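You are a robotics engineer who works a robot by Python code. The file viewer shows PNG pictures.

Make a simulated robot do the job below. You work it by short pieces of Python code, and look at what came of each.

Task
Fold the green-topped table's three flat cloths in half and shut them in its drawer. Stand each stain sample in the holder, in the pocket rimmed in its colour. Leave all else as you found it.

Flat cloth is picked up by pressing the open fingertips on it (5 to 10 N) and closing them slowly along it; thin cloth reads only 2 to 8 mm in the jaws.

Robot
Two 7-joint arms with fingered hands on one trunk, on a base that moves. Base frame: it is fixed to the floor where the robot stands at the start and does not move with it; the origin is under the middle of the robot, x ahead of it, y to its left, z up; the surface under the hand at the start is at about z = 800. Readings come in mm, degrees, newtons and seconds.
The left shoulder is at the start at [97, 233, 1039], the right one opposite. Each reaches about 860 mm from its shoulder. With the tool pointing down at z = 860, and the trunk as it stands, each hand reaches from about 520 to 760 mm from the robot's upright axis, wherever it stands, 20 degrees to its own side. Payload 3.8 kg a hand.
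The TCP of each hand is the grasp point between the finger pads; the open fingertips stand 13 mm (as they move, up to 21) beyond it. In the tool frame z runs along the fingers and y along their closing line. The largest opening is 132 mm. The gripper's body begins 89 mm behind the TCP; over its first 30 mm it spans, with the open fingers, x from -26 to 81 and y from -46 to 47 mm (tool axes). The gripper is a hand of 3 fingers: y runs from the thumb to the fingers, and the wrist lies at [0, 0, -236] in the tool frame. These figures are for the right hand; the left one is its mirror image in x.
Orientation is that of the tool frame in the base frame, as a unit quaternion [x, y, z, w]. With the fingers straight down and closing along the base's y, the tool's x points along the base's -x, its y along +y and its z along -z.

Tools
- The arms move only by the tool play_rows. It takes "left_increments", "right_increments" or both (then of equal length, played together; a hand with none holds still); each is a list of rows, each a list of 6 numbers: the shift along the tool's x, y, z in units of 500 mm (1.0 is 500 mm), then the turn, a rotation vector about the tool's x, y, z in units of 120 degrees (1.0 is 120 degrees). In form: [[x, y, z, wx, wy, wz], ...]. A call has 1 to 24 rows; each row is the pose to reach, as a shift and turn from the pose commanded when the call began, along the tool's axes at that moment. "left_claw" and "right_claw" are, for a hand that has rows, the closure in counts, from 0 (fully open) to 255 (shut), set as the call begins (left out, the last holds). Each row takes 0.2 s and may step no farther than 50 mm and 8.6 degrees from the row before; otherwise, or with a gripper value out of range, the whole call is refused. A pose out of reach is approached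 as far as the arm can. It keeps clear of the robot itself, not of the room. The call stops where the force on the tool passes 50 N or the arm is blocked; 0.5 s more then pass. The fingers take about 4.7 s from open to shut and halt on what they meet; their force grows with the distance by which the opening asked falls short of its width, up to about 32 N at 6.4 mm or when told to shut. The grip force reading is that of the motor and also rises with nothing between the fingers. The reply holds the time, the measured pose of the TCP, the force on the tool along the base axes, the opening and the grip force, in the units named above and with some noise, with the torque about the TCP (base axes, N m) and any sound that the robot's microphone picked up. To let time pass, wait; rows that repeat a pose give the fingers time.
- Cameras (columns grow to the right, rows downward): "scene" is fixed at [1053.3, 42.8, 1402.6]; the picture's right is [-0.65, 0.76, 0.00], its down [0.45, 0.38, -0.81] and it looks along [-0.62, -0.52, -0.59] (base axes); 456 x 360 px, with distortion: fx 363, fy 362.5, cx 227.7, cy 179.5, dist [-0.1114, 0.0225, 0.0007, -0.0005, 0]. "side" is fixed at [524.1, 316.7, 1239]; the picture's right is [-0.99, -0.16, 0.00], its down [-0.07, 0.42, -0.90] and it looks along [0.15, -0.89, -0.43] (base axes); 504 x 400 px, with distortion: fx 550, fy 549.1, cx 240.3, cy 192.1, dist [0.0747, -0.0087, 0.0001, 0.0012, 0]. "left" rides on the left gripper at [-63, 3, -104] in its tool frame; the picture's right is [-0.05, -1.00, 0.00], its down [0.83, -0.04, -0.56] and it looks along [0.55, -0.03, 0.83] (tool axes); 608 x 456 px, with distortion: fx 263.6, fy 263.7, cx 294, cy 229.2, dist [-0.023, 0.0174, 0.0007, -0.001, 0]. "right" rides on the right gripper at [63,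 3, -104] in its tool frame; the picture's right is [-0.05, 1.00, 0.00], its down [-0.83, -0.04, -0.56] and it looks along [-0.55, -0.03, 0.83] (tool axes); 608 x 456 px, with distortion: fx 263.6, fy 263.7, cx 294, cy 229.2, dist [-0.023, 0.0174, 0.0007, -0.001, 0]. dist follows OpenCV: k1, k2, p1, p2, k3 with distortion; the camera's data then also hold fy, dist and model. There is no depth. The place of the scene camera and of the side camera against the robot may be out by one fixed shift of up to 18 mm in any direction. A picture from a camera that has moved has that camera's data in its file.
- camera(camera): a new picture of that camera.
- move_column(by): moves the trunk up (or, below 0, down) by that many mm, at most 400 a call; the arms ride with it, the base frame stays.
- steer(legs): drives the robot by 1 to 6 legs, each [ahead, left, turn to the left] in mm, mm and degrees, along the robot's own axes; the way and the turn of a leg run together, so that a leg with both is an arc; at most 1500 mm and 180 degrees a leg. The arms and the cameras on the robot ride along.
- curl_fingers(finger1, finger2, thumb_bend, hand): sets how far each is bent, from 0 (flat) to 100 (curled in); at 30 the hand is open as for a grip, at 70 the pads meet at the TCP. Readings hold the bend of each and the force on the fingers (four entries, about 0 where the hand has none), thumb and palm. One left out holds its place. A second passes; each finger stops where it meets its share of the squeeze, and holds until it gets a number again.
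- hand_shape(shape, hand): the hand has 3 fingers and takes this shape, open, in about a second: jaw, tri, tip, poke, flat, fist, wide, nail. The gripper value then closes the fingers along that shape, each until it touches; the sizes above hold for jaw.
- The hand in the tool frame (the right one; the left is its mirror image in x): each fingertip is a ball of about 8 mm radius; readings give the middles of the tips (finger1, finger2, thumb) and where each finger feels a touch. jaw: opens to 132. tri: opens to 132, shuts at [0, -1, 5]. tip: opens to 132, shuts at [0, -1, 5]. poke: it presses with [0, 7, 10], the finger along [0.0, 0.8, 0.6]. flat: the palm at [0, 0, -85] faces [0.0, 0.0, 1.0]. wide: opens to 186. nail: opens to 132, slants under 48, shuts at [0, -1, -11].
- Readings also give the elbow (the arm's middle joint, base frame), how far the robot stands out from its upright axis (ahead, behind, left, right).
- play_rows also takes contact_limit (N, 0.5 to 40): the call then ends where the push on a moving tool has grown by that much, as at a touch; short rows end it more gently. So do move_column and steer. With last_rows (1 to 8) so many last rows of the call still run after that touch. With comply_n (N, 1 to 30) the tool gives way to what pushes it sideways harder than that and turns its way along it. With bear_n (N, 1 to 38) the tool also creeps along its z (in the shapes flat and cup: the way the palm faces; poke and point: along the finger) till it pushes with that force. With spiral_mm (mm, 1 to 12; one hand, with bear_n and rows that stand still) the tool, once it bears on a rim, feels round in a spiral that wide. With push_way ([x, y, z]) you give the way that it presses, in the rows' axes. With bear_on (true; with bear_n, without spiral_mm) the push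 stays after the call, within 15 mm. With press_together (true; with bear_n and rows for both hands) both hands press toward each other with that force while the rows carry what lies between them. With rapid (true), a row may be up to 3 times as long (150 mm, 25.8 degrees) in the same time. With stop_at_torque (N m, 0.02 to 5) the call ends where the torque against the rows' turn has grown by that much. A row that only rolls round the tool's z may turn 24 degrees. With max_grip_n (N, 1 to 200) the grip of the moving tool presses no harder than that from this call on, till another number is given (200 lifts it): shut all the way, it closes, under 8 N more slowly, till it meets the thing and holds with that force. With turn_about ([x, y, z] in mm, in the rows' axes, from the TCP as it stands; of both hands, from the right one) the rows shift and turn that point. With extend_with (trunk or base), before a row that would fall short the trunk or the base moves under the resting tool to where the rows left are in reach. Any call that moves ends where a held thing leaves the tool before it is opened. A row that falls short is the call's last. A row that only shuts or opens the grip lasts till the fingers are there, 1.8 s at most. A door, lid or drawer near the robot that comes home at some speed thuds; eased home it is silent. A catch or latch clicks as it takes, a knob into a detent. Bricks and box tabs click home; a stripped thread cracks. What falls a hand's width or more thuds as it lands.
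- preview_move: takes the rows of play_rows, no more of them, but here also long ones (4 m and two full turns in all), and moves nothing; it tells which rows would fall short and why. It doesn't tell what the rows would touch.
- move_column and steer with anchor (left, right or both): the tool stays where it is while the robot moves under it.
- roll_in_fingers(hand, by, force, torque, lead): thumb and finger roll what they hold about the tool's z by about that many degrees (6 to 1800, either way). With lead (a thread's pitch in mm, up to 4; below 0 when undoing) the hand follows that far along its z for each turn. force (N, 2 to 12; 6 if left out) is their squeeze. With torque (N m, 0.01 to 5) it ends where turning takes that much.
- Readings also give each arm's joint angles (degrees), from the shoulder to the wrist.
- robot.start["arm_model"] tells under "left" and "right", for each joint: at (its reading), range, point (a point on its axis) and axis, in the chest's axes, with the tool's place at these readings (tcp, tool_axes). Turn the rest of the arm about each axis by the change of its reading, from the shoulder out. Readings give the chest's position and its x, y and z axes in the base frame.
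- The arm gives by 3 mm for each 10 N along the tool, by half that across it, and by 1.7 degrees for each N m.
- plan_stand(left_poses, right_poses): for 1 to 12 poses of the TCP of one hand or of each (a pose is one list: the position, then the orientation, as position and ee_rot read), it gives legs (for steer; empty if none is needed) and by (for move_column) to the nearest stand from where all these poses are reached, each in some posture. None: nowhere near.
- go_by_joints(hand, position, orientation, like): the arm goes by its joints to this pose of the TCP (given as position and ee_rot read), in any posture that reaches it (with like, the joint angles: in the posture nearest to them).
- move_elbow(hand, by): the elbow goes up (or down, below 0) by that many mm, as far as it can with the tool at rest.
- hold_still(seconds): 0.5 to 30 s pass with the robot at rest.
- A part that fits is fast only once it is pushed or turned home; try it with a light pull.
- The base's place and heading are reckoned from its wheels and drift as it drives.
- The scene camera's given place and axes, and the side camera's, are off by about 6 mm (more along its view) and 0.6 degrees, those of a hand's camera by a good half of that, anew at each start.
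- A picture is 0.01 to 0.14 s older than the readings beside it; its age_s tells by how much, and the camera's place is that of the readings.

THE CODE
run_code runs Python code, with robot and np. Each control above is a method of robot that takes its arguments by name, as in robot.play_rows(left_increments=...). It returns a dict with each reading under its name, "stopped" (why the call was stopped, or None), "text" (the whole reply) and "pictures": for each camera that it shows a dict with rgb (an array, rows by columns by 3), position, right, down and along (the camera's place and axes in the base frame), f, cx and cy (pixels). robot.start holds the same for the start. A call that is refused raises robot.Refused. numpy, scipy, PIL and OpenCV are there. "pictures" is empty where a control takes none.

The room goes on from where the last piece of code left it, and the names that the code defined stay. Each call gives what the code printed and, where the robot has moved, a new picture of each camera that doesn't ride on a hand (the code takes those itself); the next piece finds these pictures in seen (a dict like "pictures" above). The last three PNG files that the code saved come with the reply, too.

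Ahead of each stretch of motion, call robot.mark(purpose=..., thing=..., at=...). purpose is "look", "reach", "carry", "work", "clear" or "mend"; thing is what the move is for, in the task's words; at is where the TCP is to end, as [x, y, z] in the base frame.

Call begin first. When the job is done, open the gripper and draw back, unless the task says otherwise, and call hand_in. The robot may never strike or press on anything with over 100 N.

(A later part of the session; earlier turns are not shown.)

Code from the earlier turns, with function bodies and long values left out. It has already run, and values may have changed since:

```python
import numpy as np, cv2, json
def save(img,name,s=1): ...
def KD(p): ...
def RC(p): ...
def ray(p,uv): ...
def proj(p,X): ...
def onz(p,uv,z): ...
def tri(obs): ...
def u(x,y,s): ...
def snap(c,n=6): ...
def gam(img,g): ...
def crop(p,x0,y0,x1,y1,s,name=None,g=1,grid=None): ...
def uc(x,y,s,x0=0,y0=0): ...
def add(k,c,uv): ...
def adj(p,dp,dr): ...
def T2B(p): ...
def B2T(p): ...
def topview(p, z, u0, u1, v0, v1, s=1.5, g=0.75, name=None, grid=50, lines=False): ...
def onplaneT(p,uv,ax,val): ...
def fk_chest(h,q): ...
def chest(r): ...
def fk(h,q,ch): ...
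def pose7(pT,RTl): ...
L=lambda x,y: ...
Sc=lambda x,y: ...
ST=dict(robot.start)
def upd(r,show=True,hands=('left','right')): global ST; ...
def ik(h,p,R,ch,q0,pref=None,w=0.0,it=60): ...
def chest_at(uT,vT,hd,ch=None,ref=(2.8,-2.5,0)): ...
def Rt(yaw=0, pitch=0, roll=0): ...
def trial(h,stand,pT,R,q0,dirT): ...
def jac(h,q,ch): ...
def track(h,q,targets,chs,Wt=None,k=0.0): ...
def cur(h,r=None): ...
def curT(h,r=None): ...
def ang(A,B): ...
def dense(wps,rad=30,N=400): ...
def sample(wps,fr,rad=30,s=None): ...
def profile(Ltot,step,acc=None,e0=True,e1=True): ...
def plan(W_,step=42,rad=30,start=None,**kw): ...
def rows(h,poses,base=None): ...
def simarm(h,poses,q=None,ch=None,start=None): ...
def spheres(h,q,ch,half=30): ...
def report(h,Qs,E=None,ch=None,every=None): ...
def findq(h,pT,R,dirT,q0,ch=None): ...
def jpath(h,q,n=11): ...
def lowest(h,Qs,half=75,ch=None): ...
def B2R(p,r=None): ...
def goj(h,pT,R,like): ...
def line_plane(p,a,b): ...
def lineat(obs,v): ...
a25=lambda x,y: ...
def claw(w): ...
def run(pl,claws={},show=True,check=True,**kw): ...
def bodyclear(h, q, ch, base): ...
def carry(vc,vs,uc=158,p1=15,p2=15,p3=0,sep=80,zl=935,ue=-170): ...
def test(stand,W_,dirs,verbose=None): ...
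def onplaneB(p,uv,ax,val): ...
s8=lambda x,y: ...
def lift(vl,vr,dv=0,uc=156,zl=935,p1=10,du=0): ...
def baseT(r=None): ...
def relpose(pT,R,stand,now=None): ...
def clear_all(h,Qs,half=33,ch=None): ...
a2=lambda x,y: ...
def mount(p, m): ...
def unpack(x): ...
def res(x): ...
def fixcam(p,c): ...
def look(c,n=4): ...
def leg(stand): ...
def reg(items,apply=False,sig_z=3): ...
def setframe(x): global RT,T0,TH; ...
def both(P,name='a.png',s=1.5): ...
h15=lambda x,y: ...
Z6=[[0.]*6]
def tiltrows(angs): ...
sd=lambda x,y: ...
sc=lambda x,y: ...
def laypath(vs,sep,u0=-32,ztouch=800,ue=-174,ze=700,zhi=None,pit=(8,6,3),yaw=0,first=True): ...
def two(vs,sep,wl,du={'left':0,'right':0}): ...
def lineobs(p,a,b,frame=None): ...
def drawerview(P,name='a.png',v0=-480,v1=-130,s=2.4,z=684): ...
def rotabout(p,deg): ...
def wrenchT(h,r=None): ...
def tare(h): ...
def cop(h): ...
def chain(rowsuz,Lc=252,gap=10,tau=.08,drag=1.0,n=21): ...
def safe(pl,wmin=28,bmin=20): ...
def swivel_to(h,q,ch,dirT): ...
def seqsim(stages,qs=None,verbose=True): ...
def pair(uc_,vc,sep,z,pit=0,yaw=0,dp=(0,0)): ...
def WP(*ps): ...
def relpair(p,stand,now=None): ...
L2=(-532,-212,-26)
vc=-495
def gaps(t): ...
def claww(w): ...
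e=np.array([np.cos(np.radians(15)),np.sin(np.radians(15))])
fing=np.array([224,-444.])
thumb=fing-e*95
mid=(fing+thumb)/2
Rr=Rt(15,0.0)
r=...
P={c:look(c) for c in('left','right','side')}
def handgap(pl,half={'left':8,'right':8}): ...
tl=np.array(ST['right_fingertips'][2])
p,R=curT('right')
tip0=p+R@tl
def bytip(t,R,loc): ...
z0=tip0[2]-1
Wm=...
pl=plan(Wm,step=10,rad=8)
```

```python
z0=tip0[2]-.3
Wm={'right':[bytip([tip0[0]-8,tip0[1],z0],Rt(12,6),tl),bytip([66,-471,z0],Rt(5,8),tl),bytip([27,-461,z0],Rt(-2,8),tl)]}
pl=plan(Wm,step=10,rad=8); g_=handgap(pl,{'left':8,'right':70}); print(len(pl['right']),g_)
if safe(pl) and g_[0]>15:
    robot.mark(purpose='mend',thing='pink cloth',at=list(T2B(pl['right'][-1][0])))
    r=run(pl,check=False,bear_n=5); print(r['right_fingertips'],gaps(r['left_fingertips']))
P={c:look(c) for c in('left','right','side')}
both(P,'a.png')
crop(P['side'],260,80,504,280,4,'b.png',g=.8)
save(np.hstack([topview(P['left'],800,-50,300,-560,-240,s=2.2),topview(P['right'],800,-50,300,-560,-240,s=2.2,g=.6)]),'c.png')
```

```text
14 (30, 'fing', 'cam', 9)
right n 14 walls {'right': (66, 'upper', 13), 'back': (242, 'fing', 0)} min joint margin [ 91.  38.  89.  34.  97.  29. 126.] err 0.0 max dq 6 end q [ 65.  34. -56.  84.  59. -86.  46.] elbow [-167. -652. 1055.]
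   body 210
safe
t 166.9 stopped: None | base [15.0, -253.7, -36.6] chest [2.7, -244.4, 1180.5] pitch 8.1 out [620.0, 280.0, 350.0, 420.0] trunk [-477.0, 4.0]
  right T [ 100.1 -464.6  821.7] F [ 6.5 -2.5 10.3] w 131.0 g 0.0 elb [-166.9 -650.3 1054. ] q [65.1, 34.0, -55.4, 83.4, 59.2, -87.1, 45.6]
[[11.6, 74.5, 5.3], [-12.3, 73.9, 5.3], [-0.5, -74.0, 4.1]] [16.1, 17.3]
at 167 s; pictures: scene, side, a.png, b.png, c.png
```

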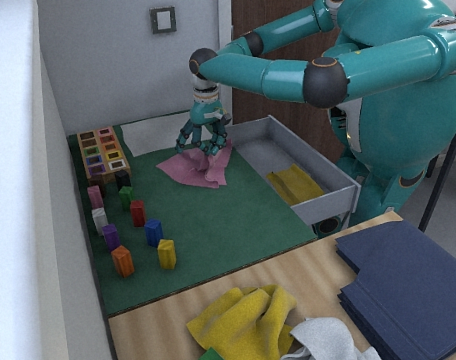

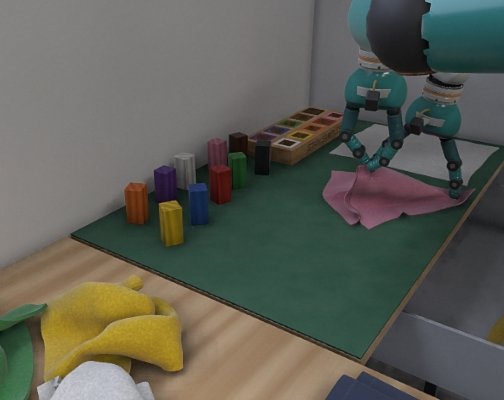

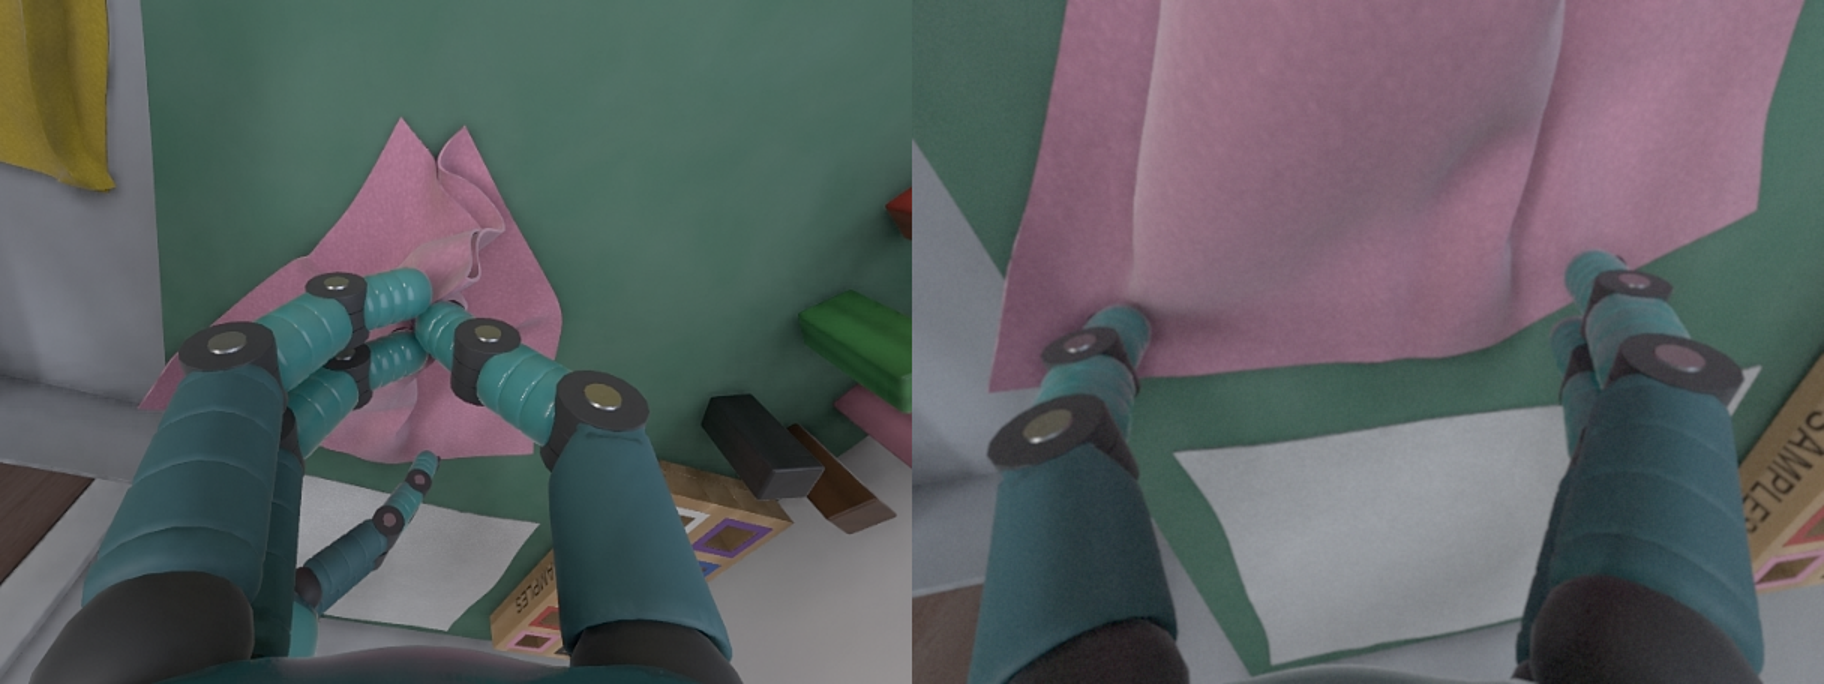

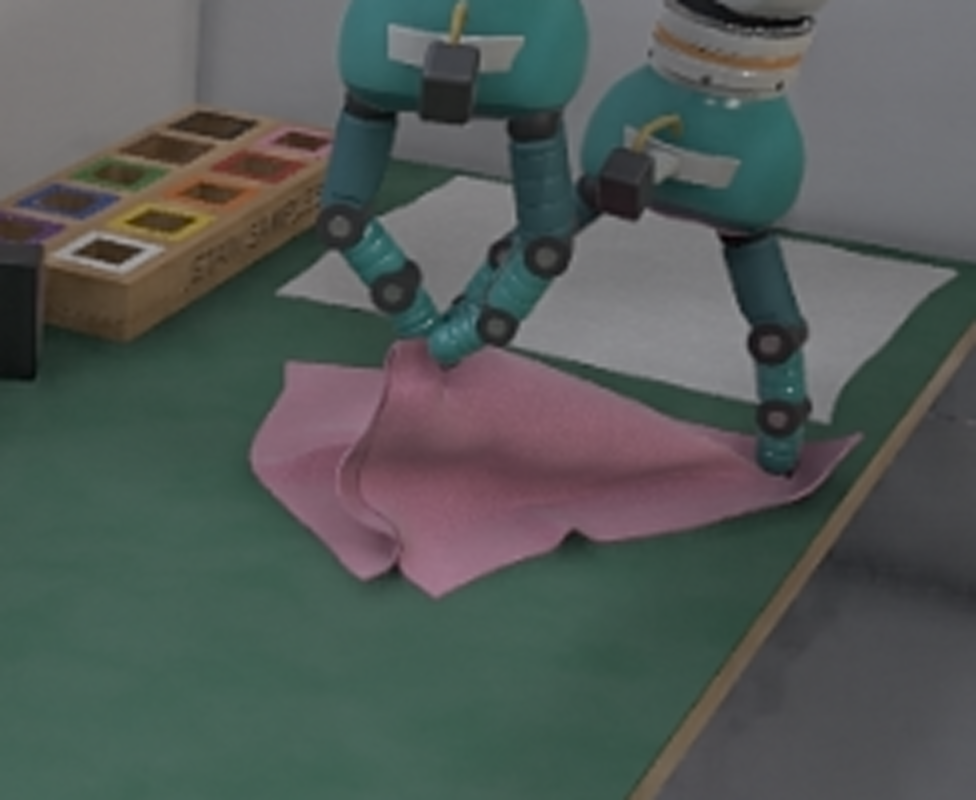

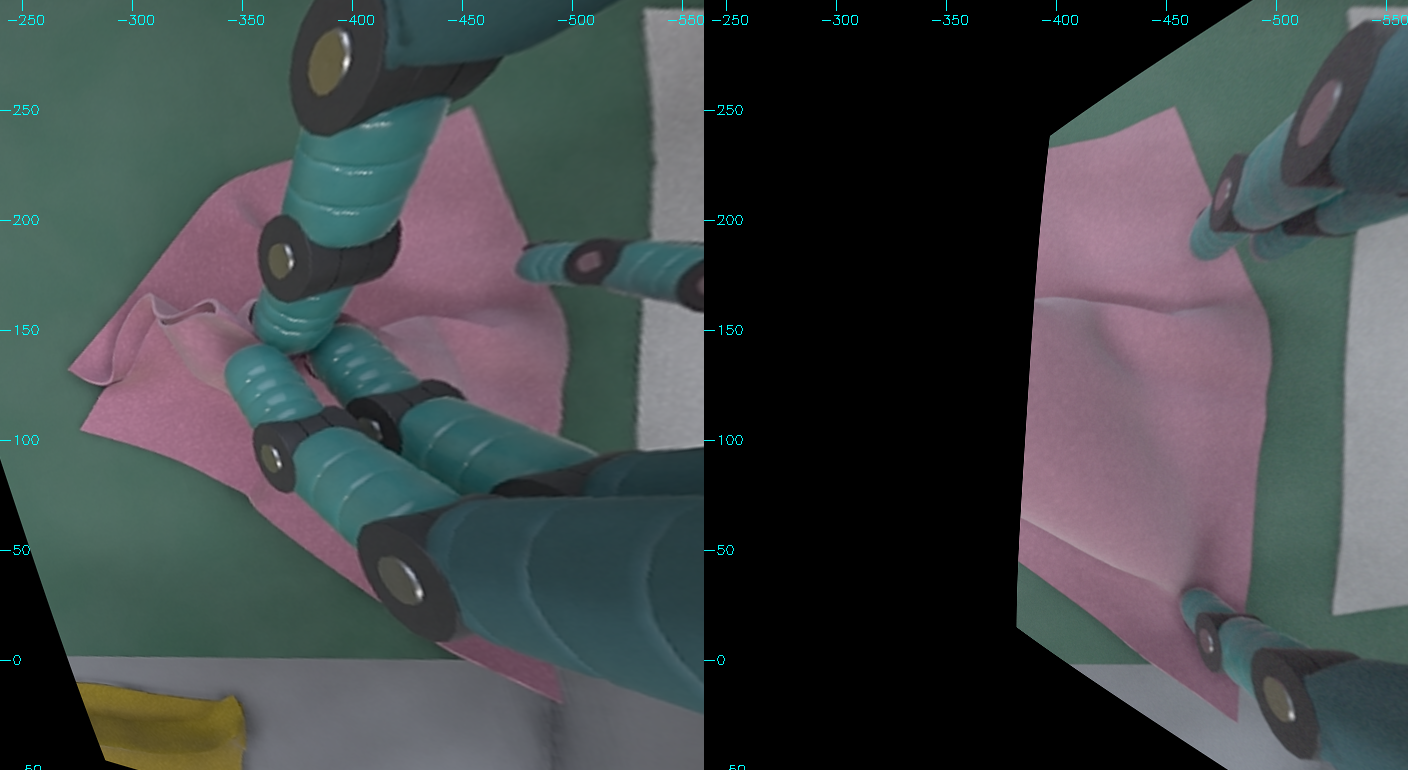

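```python
p,R=curT('right')
Wm={'right':[(p+[0,0,14],Rt(-2,6)),([112,-468,842],Rt(0,2)),([124,-468,836],Rt(0,0))]}
pl=plan(Wm,step=4.2,rad=6); g_=handgap(pl,{'left':8,'right':70}); print(len(pl['right']),g_)
if safe(pl) and g_[0]>15:
    robot.mark(purpose='mend',thing='pink cloth',at=list(T2B([124,-468,811])))
    r=run({'right':pl['right'][:5]},check=False,show=False)
    r=robot.hand_shape(shape='jaw',hand='right'); upd(r,False)
    pl=plan({'right':Wm['right'][1:]},step=2.6,rad=6); print(len(pl['right']))
    r=run(pl,{'right':34},check=False); print(r['right_fingertips'],gaps(r['left_fingertips']))
P={c:look(c) for c in('left','right','side')}
both(P,'a.png')
crop(P['side'],260,80,504,280,4,'b.png',g=.8)
save(np.hstack([topview(P['left'],800,-50,300,-560,-240,s=2.2),topview(P['right'],800,-50,300,-560,-240,s=2.2,g=.6)]),'c.png')
```

```text
14 (33, 'fing', 'cam', 6)
right n 14 walls {'right': (68, 'upper', 0), 'back': (297, 'fing', 13)} min joint margin [ 98.  51.  92.  61.  98.  23. 126.] err 0.0 max dq 2 end q [ 72.  28. -55.  66.  66. -91.  35.] elbow [-137. -615. 1077.]
   body 217
safe
16
t 172.9 stopped: None | base [15.1, -253.7, -36.6] chest [2.7, -244.3, 1180.5] pitch 8.1 out [620.0, 280.0, 350.0, 380.0] trunk [-477.0, 4.0]
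  right T [ 124.3 -467.6  836.1] F [-0.6 -0.3 -0.3] w 34.7 g 0.0 elb [-136.3 -613.2 1077. ] q [72.0, 28.0, -54.8, 65.9, 65.6, -91.6, 34.3]
[[11.6, 23.8, 5.1], [-12.1, 25.2, 5.3], [0.3, -25.6, 4.3]] [16.1, 17.3]
at 173 s; pictures: scene, side, a.png, b.png, c.png
```

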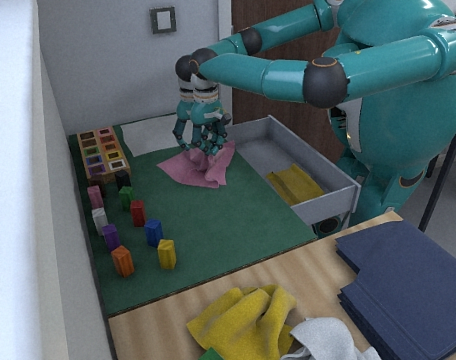

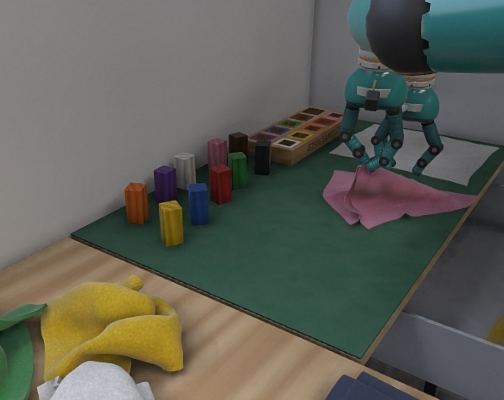

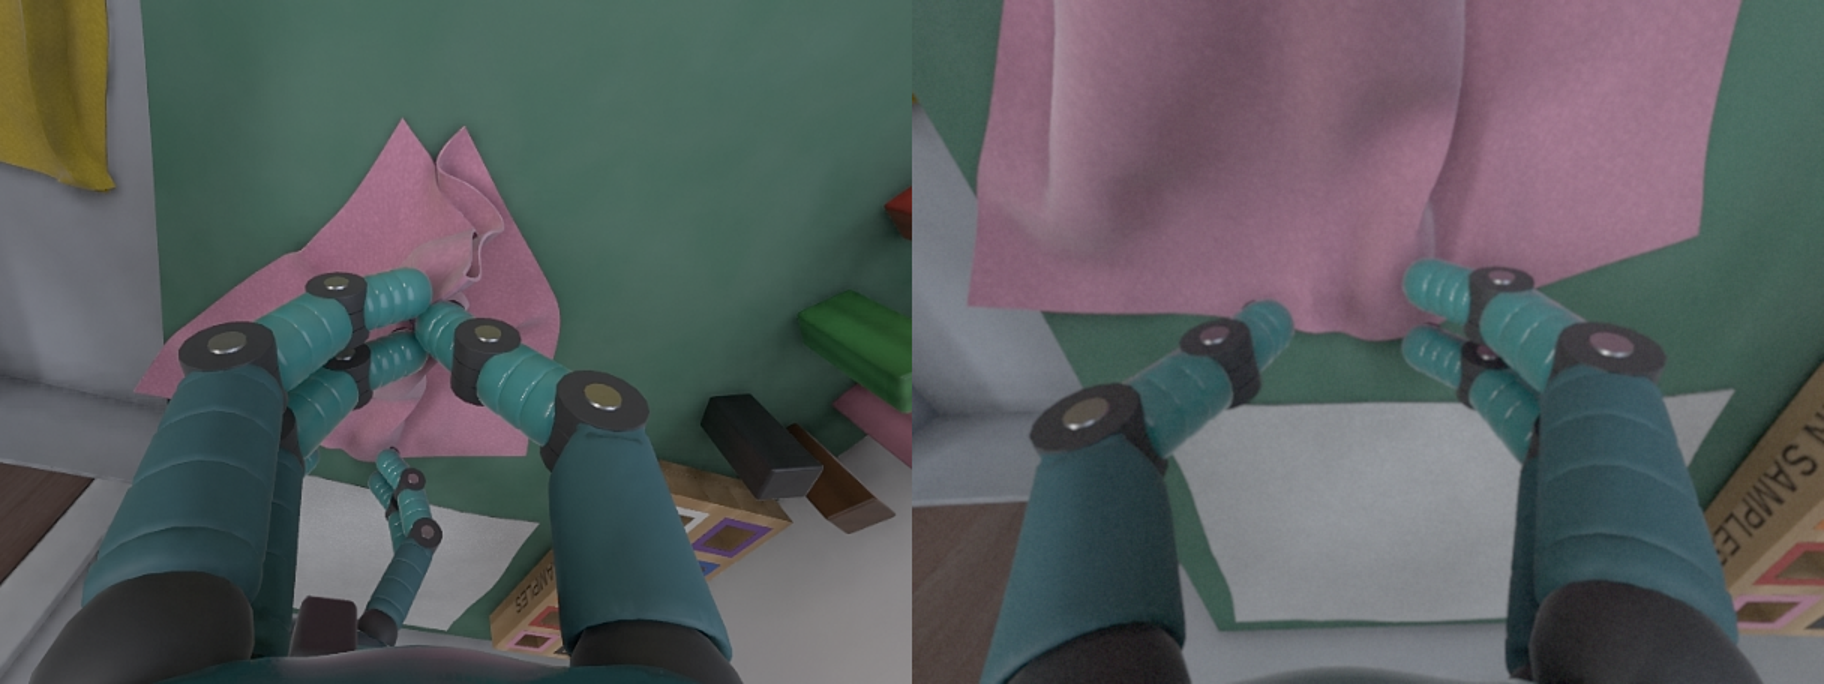

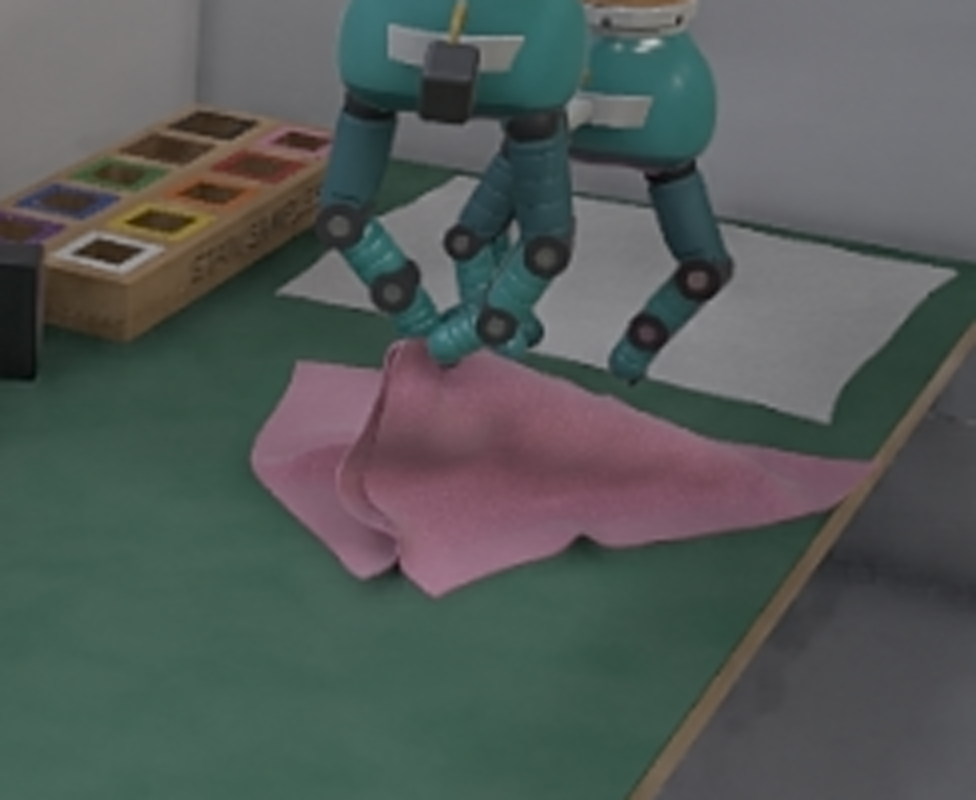

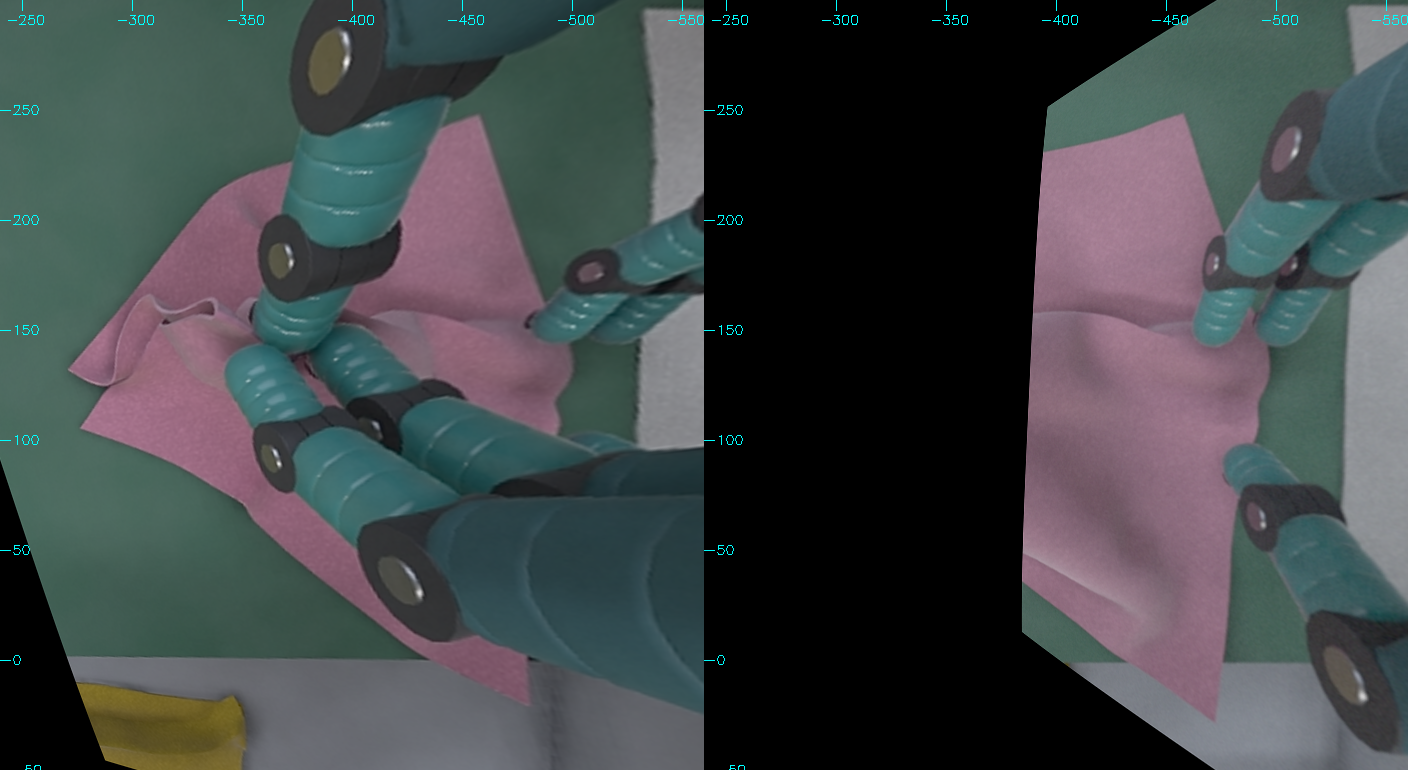

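```python
pl=plan({'right':[([119.5,-465,824],Rt(-2,-.3)),([119.5,-465,815],Rt(-2,-.3))]},step=7,rad=4); g_=handgap(pl,{'left':8,'right':25}); print(len(pl['right']),g_)
r=run(pl,{'right':29},check=False); tare('right')
r=robot.play_rows(right_increments=Z6*5,bear_n=7.5); upd(r,True,['right']); print(cop('right'),r['right_fingertips'],gaps(r['left_fingertips']))
P={c:look(c) for c in('left','right','side')}
both(P,'a.png')
save(np.hstack([topview(P['left'],800,-50,300,-560,-240,s=2.2),topview(P['right'],800,-50,300,-560,-240,s=2.2,g=.6)]),'c.png')
```

```text
5 (32, 'fing', 'cam', 2)
t 174.2 stopped: None | base [15.0, -253.7, -36.6] chest [2.7, -244.3, 1180.5] pitch 8.1 out [610.0, 280.0, 350.0, 380.0] trunk [-477.0, 4.0]
  right T [ 119.6 -465.7  814.9] F [-0.3 -0.6 -0.3] w 28.1 g 0.0 elb [-140.4 -611.8 1065.2] q [70.1, 27.2, -55.3, 65.6, 64.2, -89.9, 36.4]
t 175.5 stopped: None | base [15.0, -253.7, -36.6] chest [2.2, -244.0, 1180.5] pitch 8.1 out [610.0, 280.0, 350.0, 370.0] trunk [-477.0, 4.0]
  right T [ 119.7 -465.8  812.5] F [-0.2 -2.   6.9] w 29.2 g 0.1 elb [-140.9 -610.8 1064. ] q [69.9, 27.0, -55.4, 65.3, 63.9, -89.6, 36.3]
(7.2, -0.4) [[11.3, 22.9, 5.0], [-12.2, 23.4, 5.2], [-0.2, -22.1, 3.3]] [16.1, 17.3]
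at 176 s; pictures: scene, side, a.png, c.png
```

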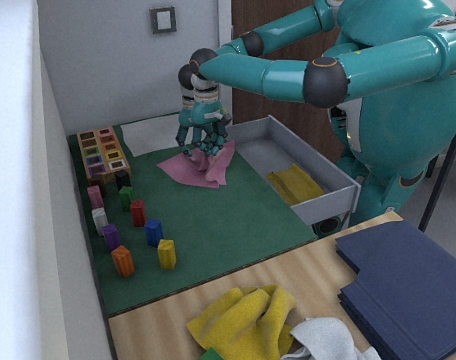

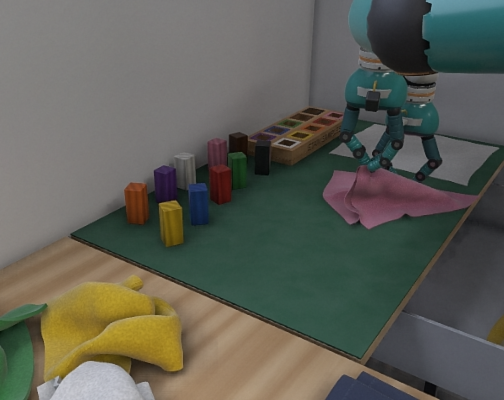

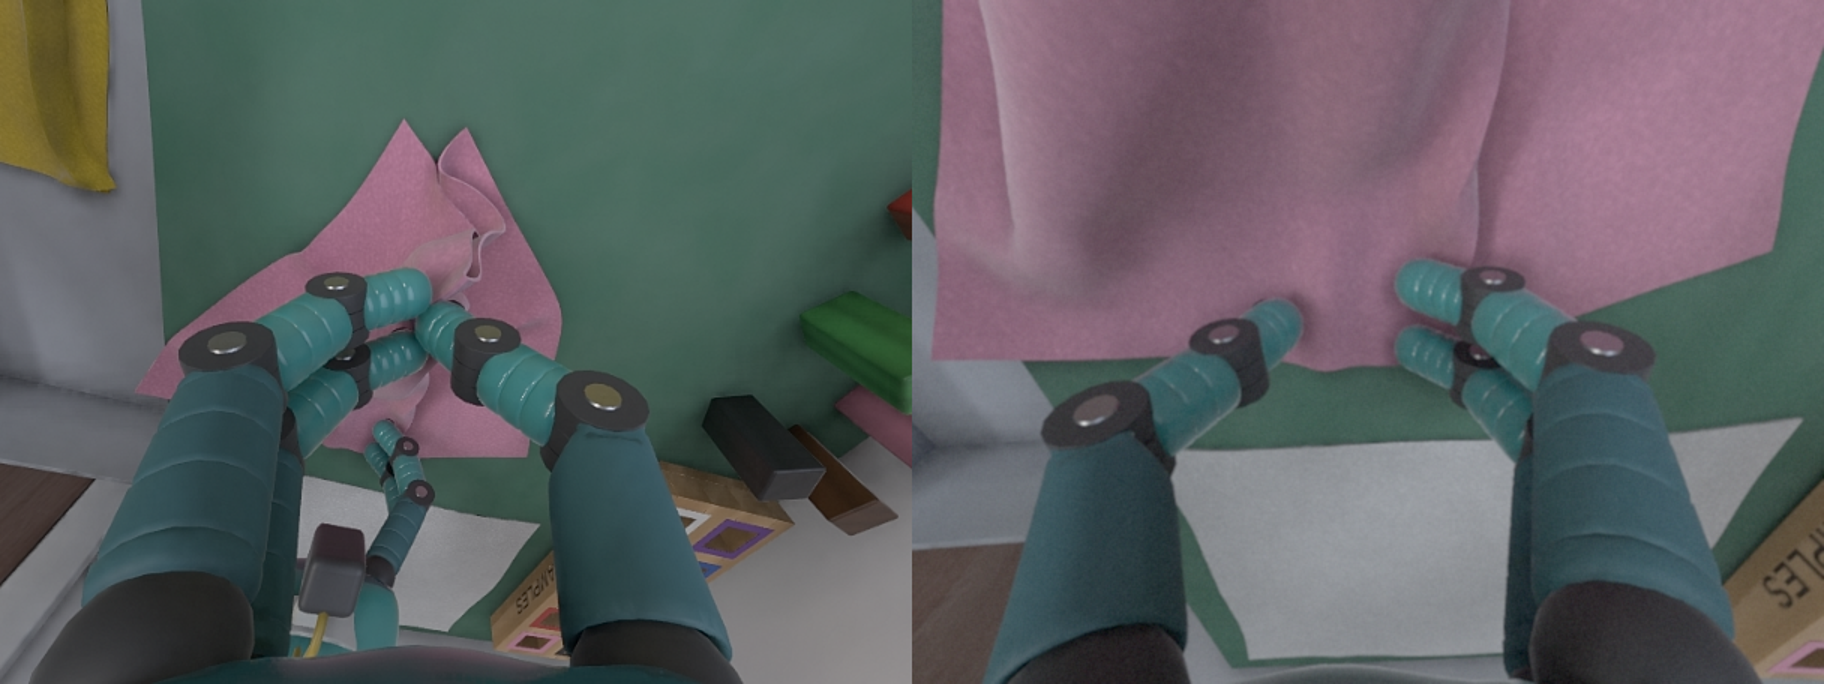

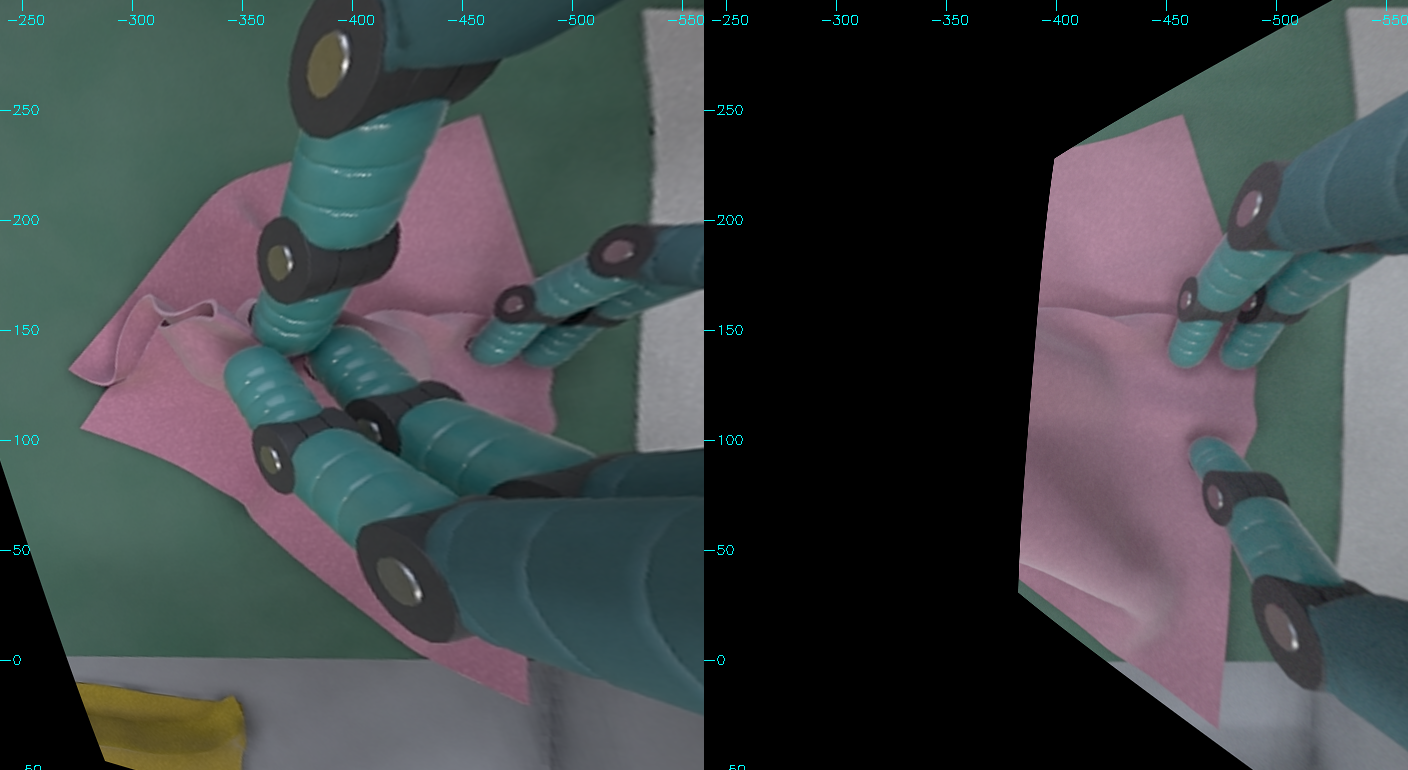

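```python
r=robot.play_rows(right_increments=Z6*9,right_claw=255,bear_n=8,max_grip_n=18); upd(r,True,['right']); print(cop('right'), r['right_fingertips'],gaps(r['right_fingertips']))
P={c:look(c) for c in('left','right','side')}
save(np.hstack([crop(P['right'],180,130,420,310,4,g=.65),crop(P['left'],160,200,400,380,4,g=.75)]),'a.png')
save(np.hstack([topview(P['left'],800,-50,300,-560,-240,s=2.2),topview(P['right'],800,-50,300,-560,-240,s=2.2,g=.6)]),'c.png')
```

```text
t 177.8 stopped: None | base [15.0, -253.7, -36.6] chest [2.3, -244.1, 1180.6] pitch 8.1 out [600.0, 280.0, 350.0, 370.0] trunk [-477.0, 4.0]
  right T [ 120.4 -465.3  810.2] F [ 0.7 -1.9  6.9] w 7.4 g 18.1 elb [-142.2 -610.6 1062.9] q [69.7, 26.9, -55.2, 65.0, 63.9, -89.2, 36.0]
(7.2, 4.7) [[11.9, 0.8, 2.9], [-10.8, 3.0, 2.1], [0.4, -10.0, 1.8]] [15.8, 17.2]
at 178 s; pictures: scene, side, a.png, c.png
```

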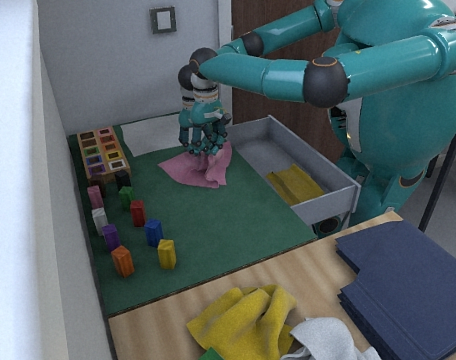

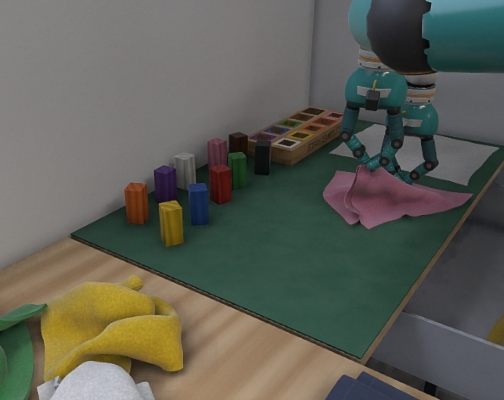

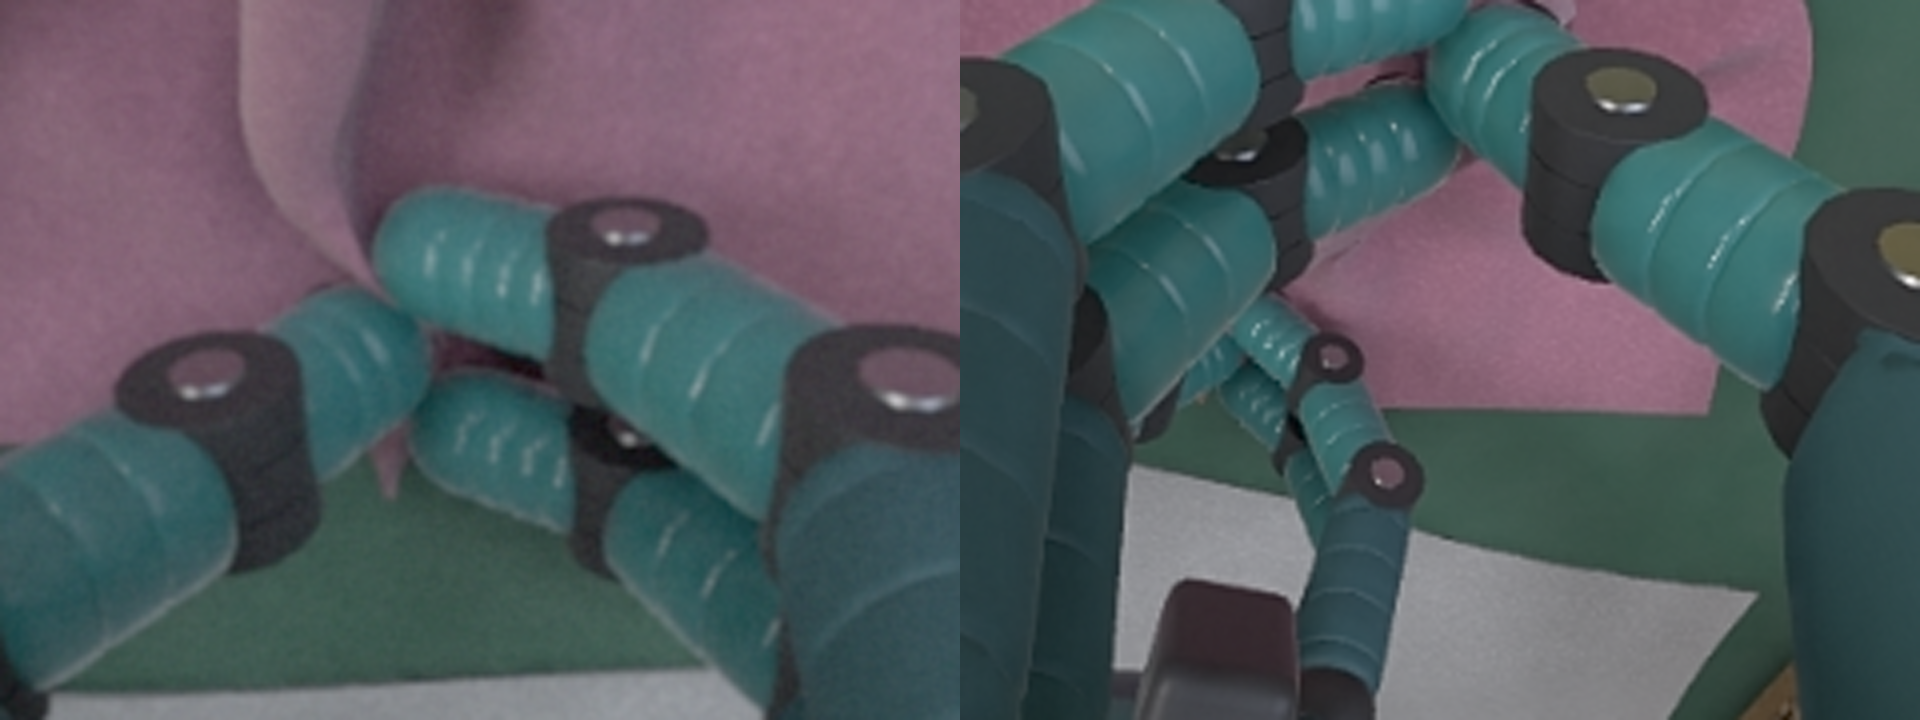

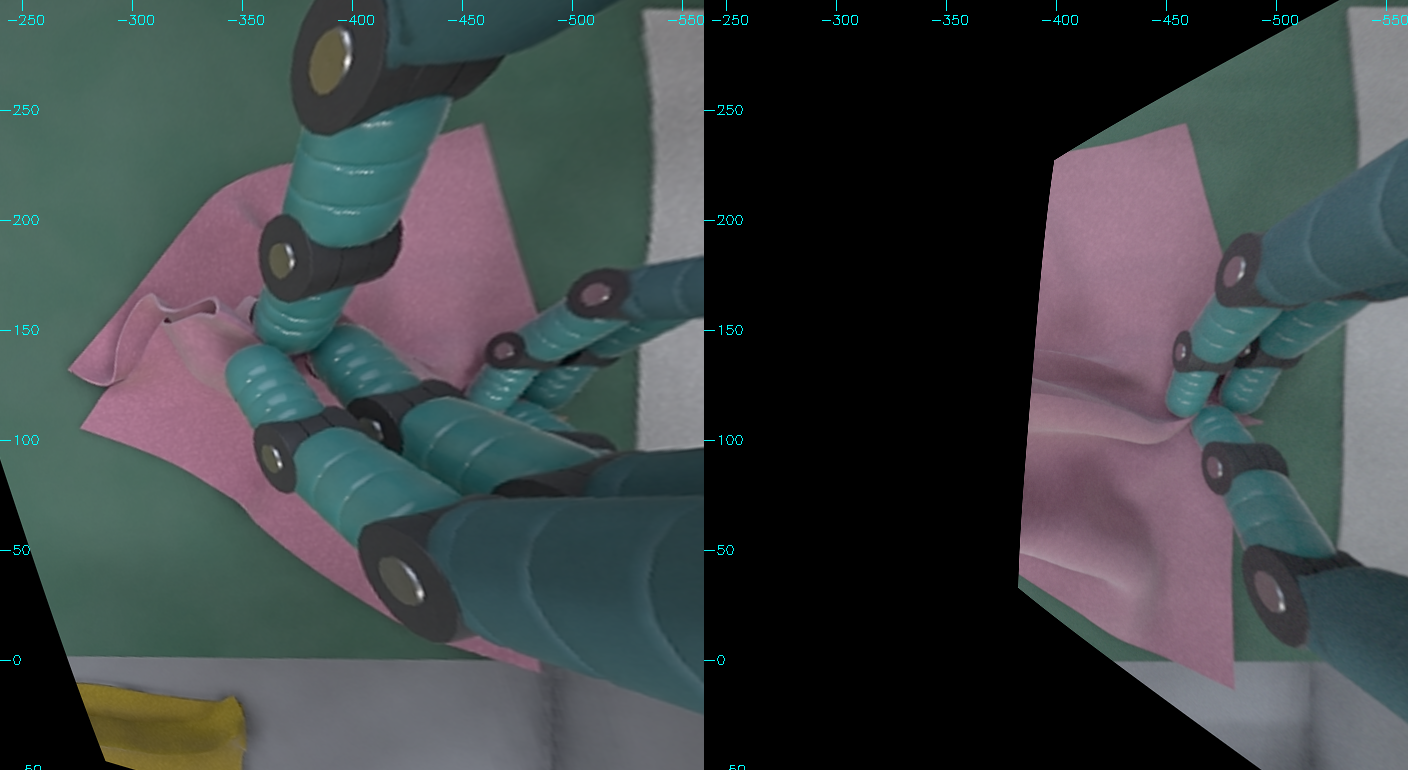

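```python
hang=pair(-48,vc,84,952); rel=relpair(hang,L2); print({h:rel[h][0].round() for h in rel})
Wm={'left':[([136.5,-320,893],Rt(191,0)),([135,-323,905],Rt(190,0)),([131,-326,930],Rt(191,0)),rel['left']],
    'right':[([123,-475,842],Rt(-2,0)),([135,-487,885],Rt(2,0)),([150,-492,925],Rt(8,0)),rel['right']]}
pl=plan(Wm,step=14,rad=15); print([round(float(np.linalg.norm(a[0]-b[0])),1) for a,b in zip(pl['left'],pl['right'])],handgap(pl))
if safe(pl):
    robot.mark(purpose='work',thing='pink cloth',at=list(T2B(rel['right'][0])))
    r=run(pl,check=False); print(gaps(r['left_fingertips']),gaps(r['right_fingertips']))
P={c:look(c) for c in('left','right','side','scene')}
both(P,'a.png')
crop(P['side'],260,40,504,280,4,'b.png',g=.8)
crop(P['scene'],110,80,290,230,5,'c.png',g=.8)
```

```text
{'left': array([ 127., -329.,  952.]), 'right': array([ 168., -492.,  952.])}
[167.2, 165.1, 163.8, 163.4, 163.6, 164.4, 165.1, 165.7, 166.4, 166.9, 167.2, 167.7, 168.0] (35, 'fing', 'cam', 0)
left n 13 walls {'right': (421, 'hand', 12), 'back': (286, 'fing', 3)} min joint margin [79. 53. 75. 68. 67. 23. 86.] err 0.0 max dq 2 end q [ 91.  31. -69.  73. -93.  92.  86.] elbow [   7.  -56. 1181.]
   body 225
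right n 13 walls {'right': (97, 'upper', 5), 'back': (251, 'fing', 12)} min joint margin [ 85.  50.  92.  51.  93.  16. 136.] err 0.0 max dq 4 end q [ 85.  28. -52.  53.  71. -99.  12.] elbow [-110. -596. 1152.]
   body 218
safe
t 180.9 stopped: None | base [15.0, -253.7, -36.6] chest [2.6, -244.4, 1180.7] pitch 8.1 out [650.0, 280.0, 340.0, 350.0] trunk [-477.0, 4.0]
  left T [ 127.8 -329.9  952.6] F [ 0.3  0.1 -1. ] w 1.6 g 16.6 elb [   7.8  -56.1 1180.9] q [91.5, 30.5, -69.1, 72.2, -93.1, 91.9, 85.9]
  right T [ 167.2 -492.1  948.3] F [-0.3 -0.5 -0.7] w 1.6 g 18.3 elb [-110.5 -595.7 1147. ] q [84.7, 27.7, -51.0, 52.8, 70.4, -99.3, 11.7]
[16.1, 17.3] [15.7, 17.3]
at 190 s; pictures: scene, side, a.png, b.png, c.png
```

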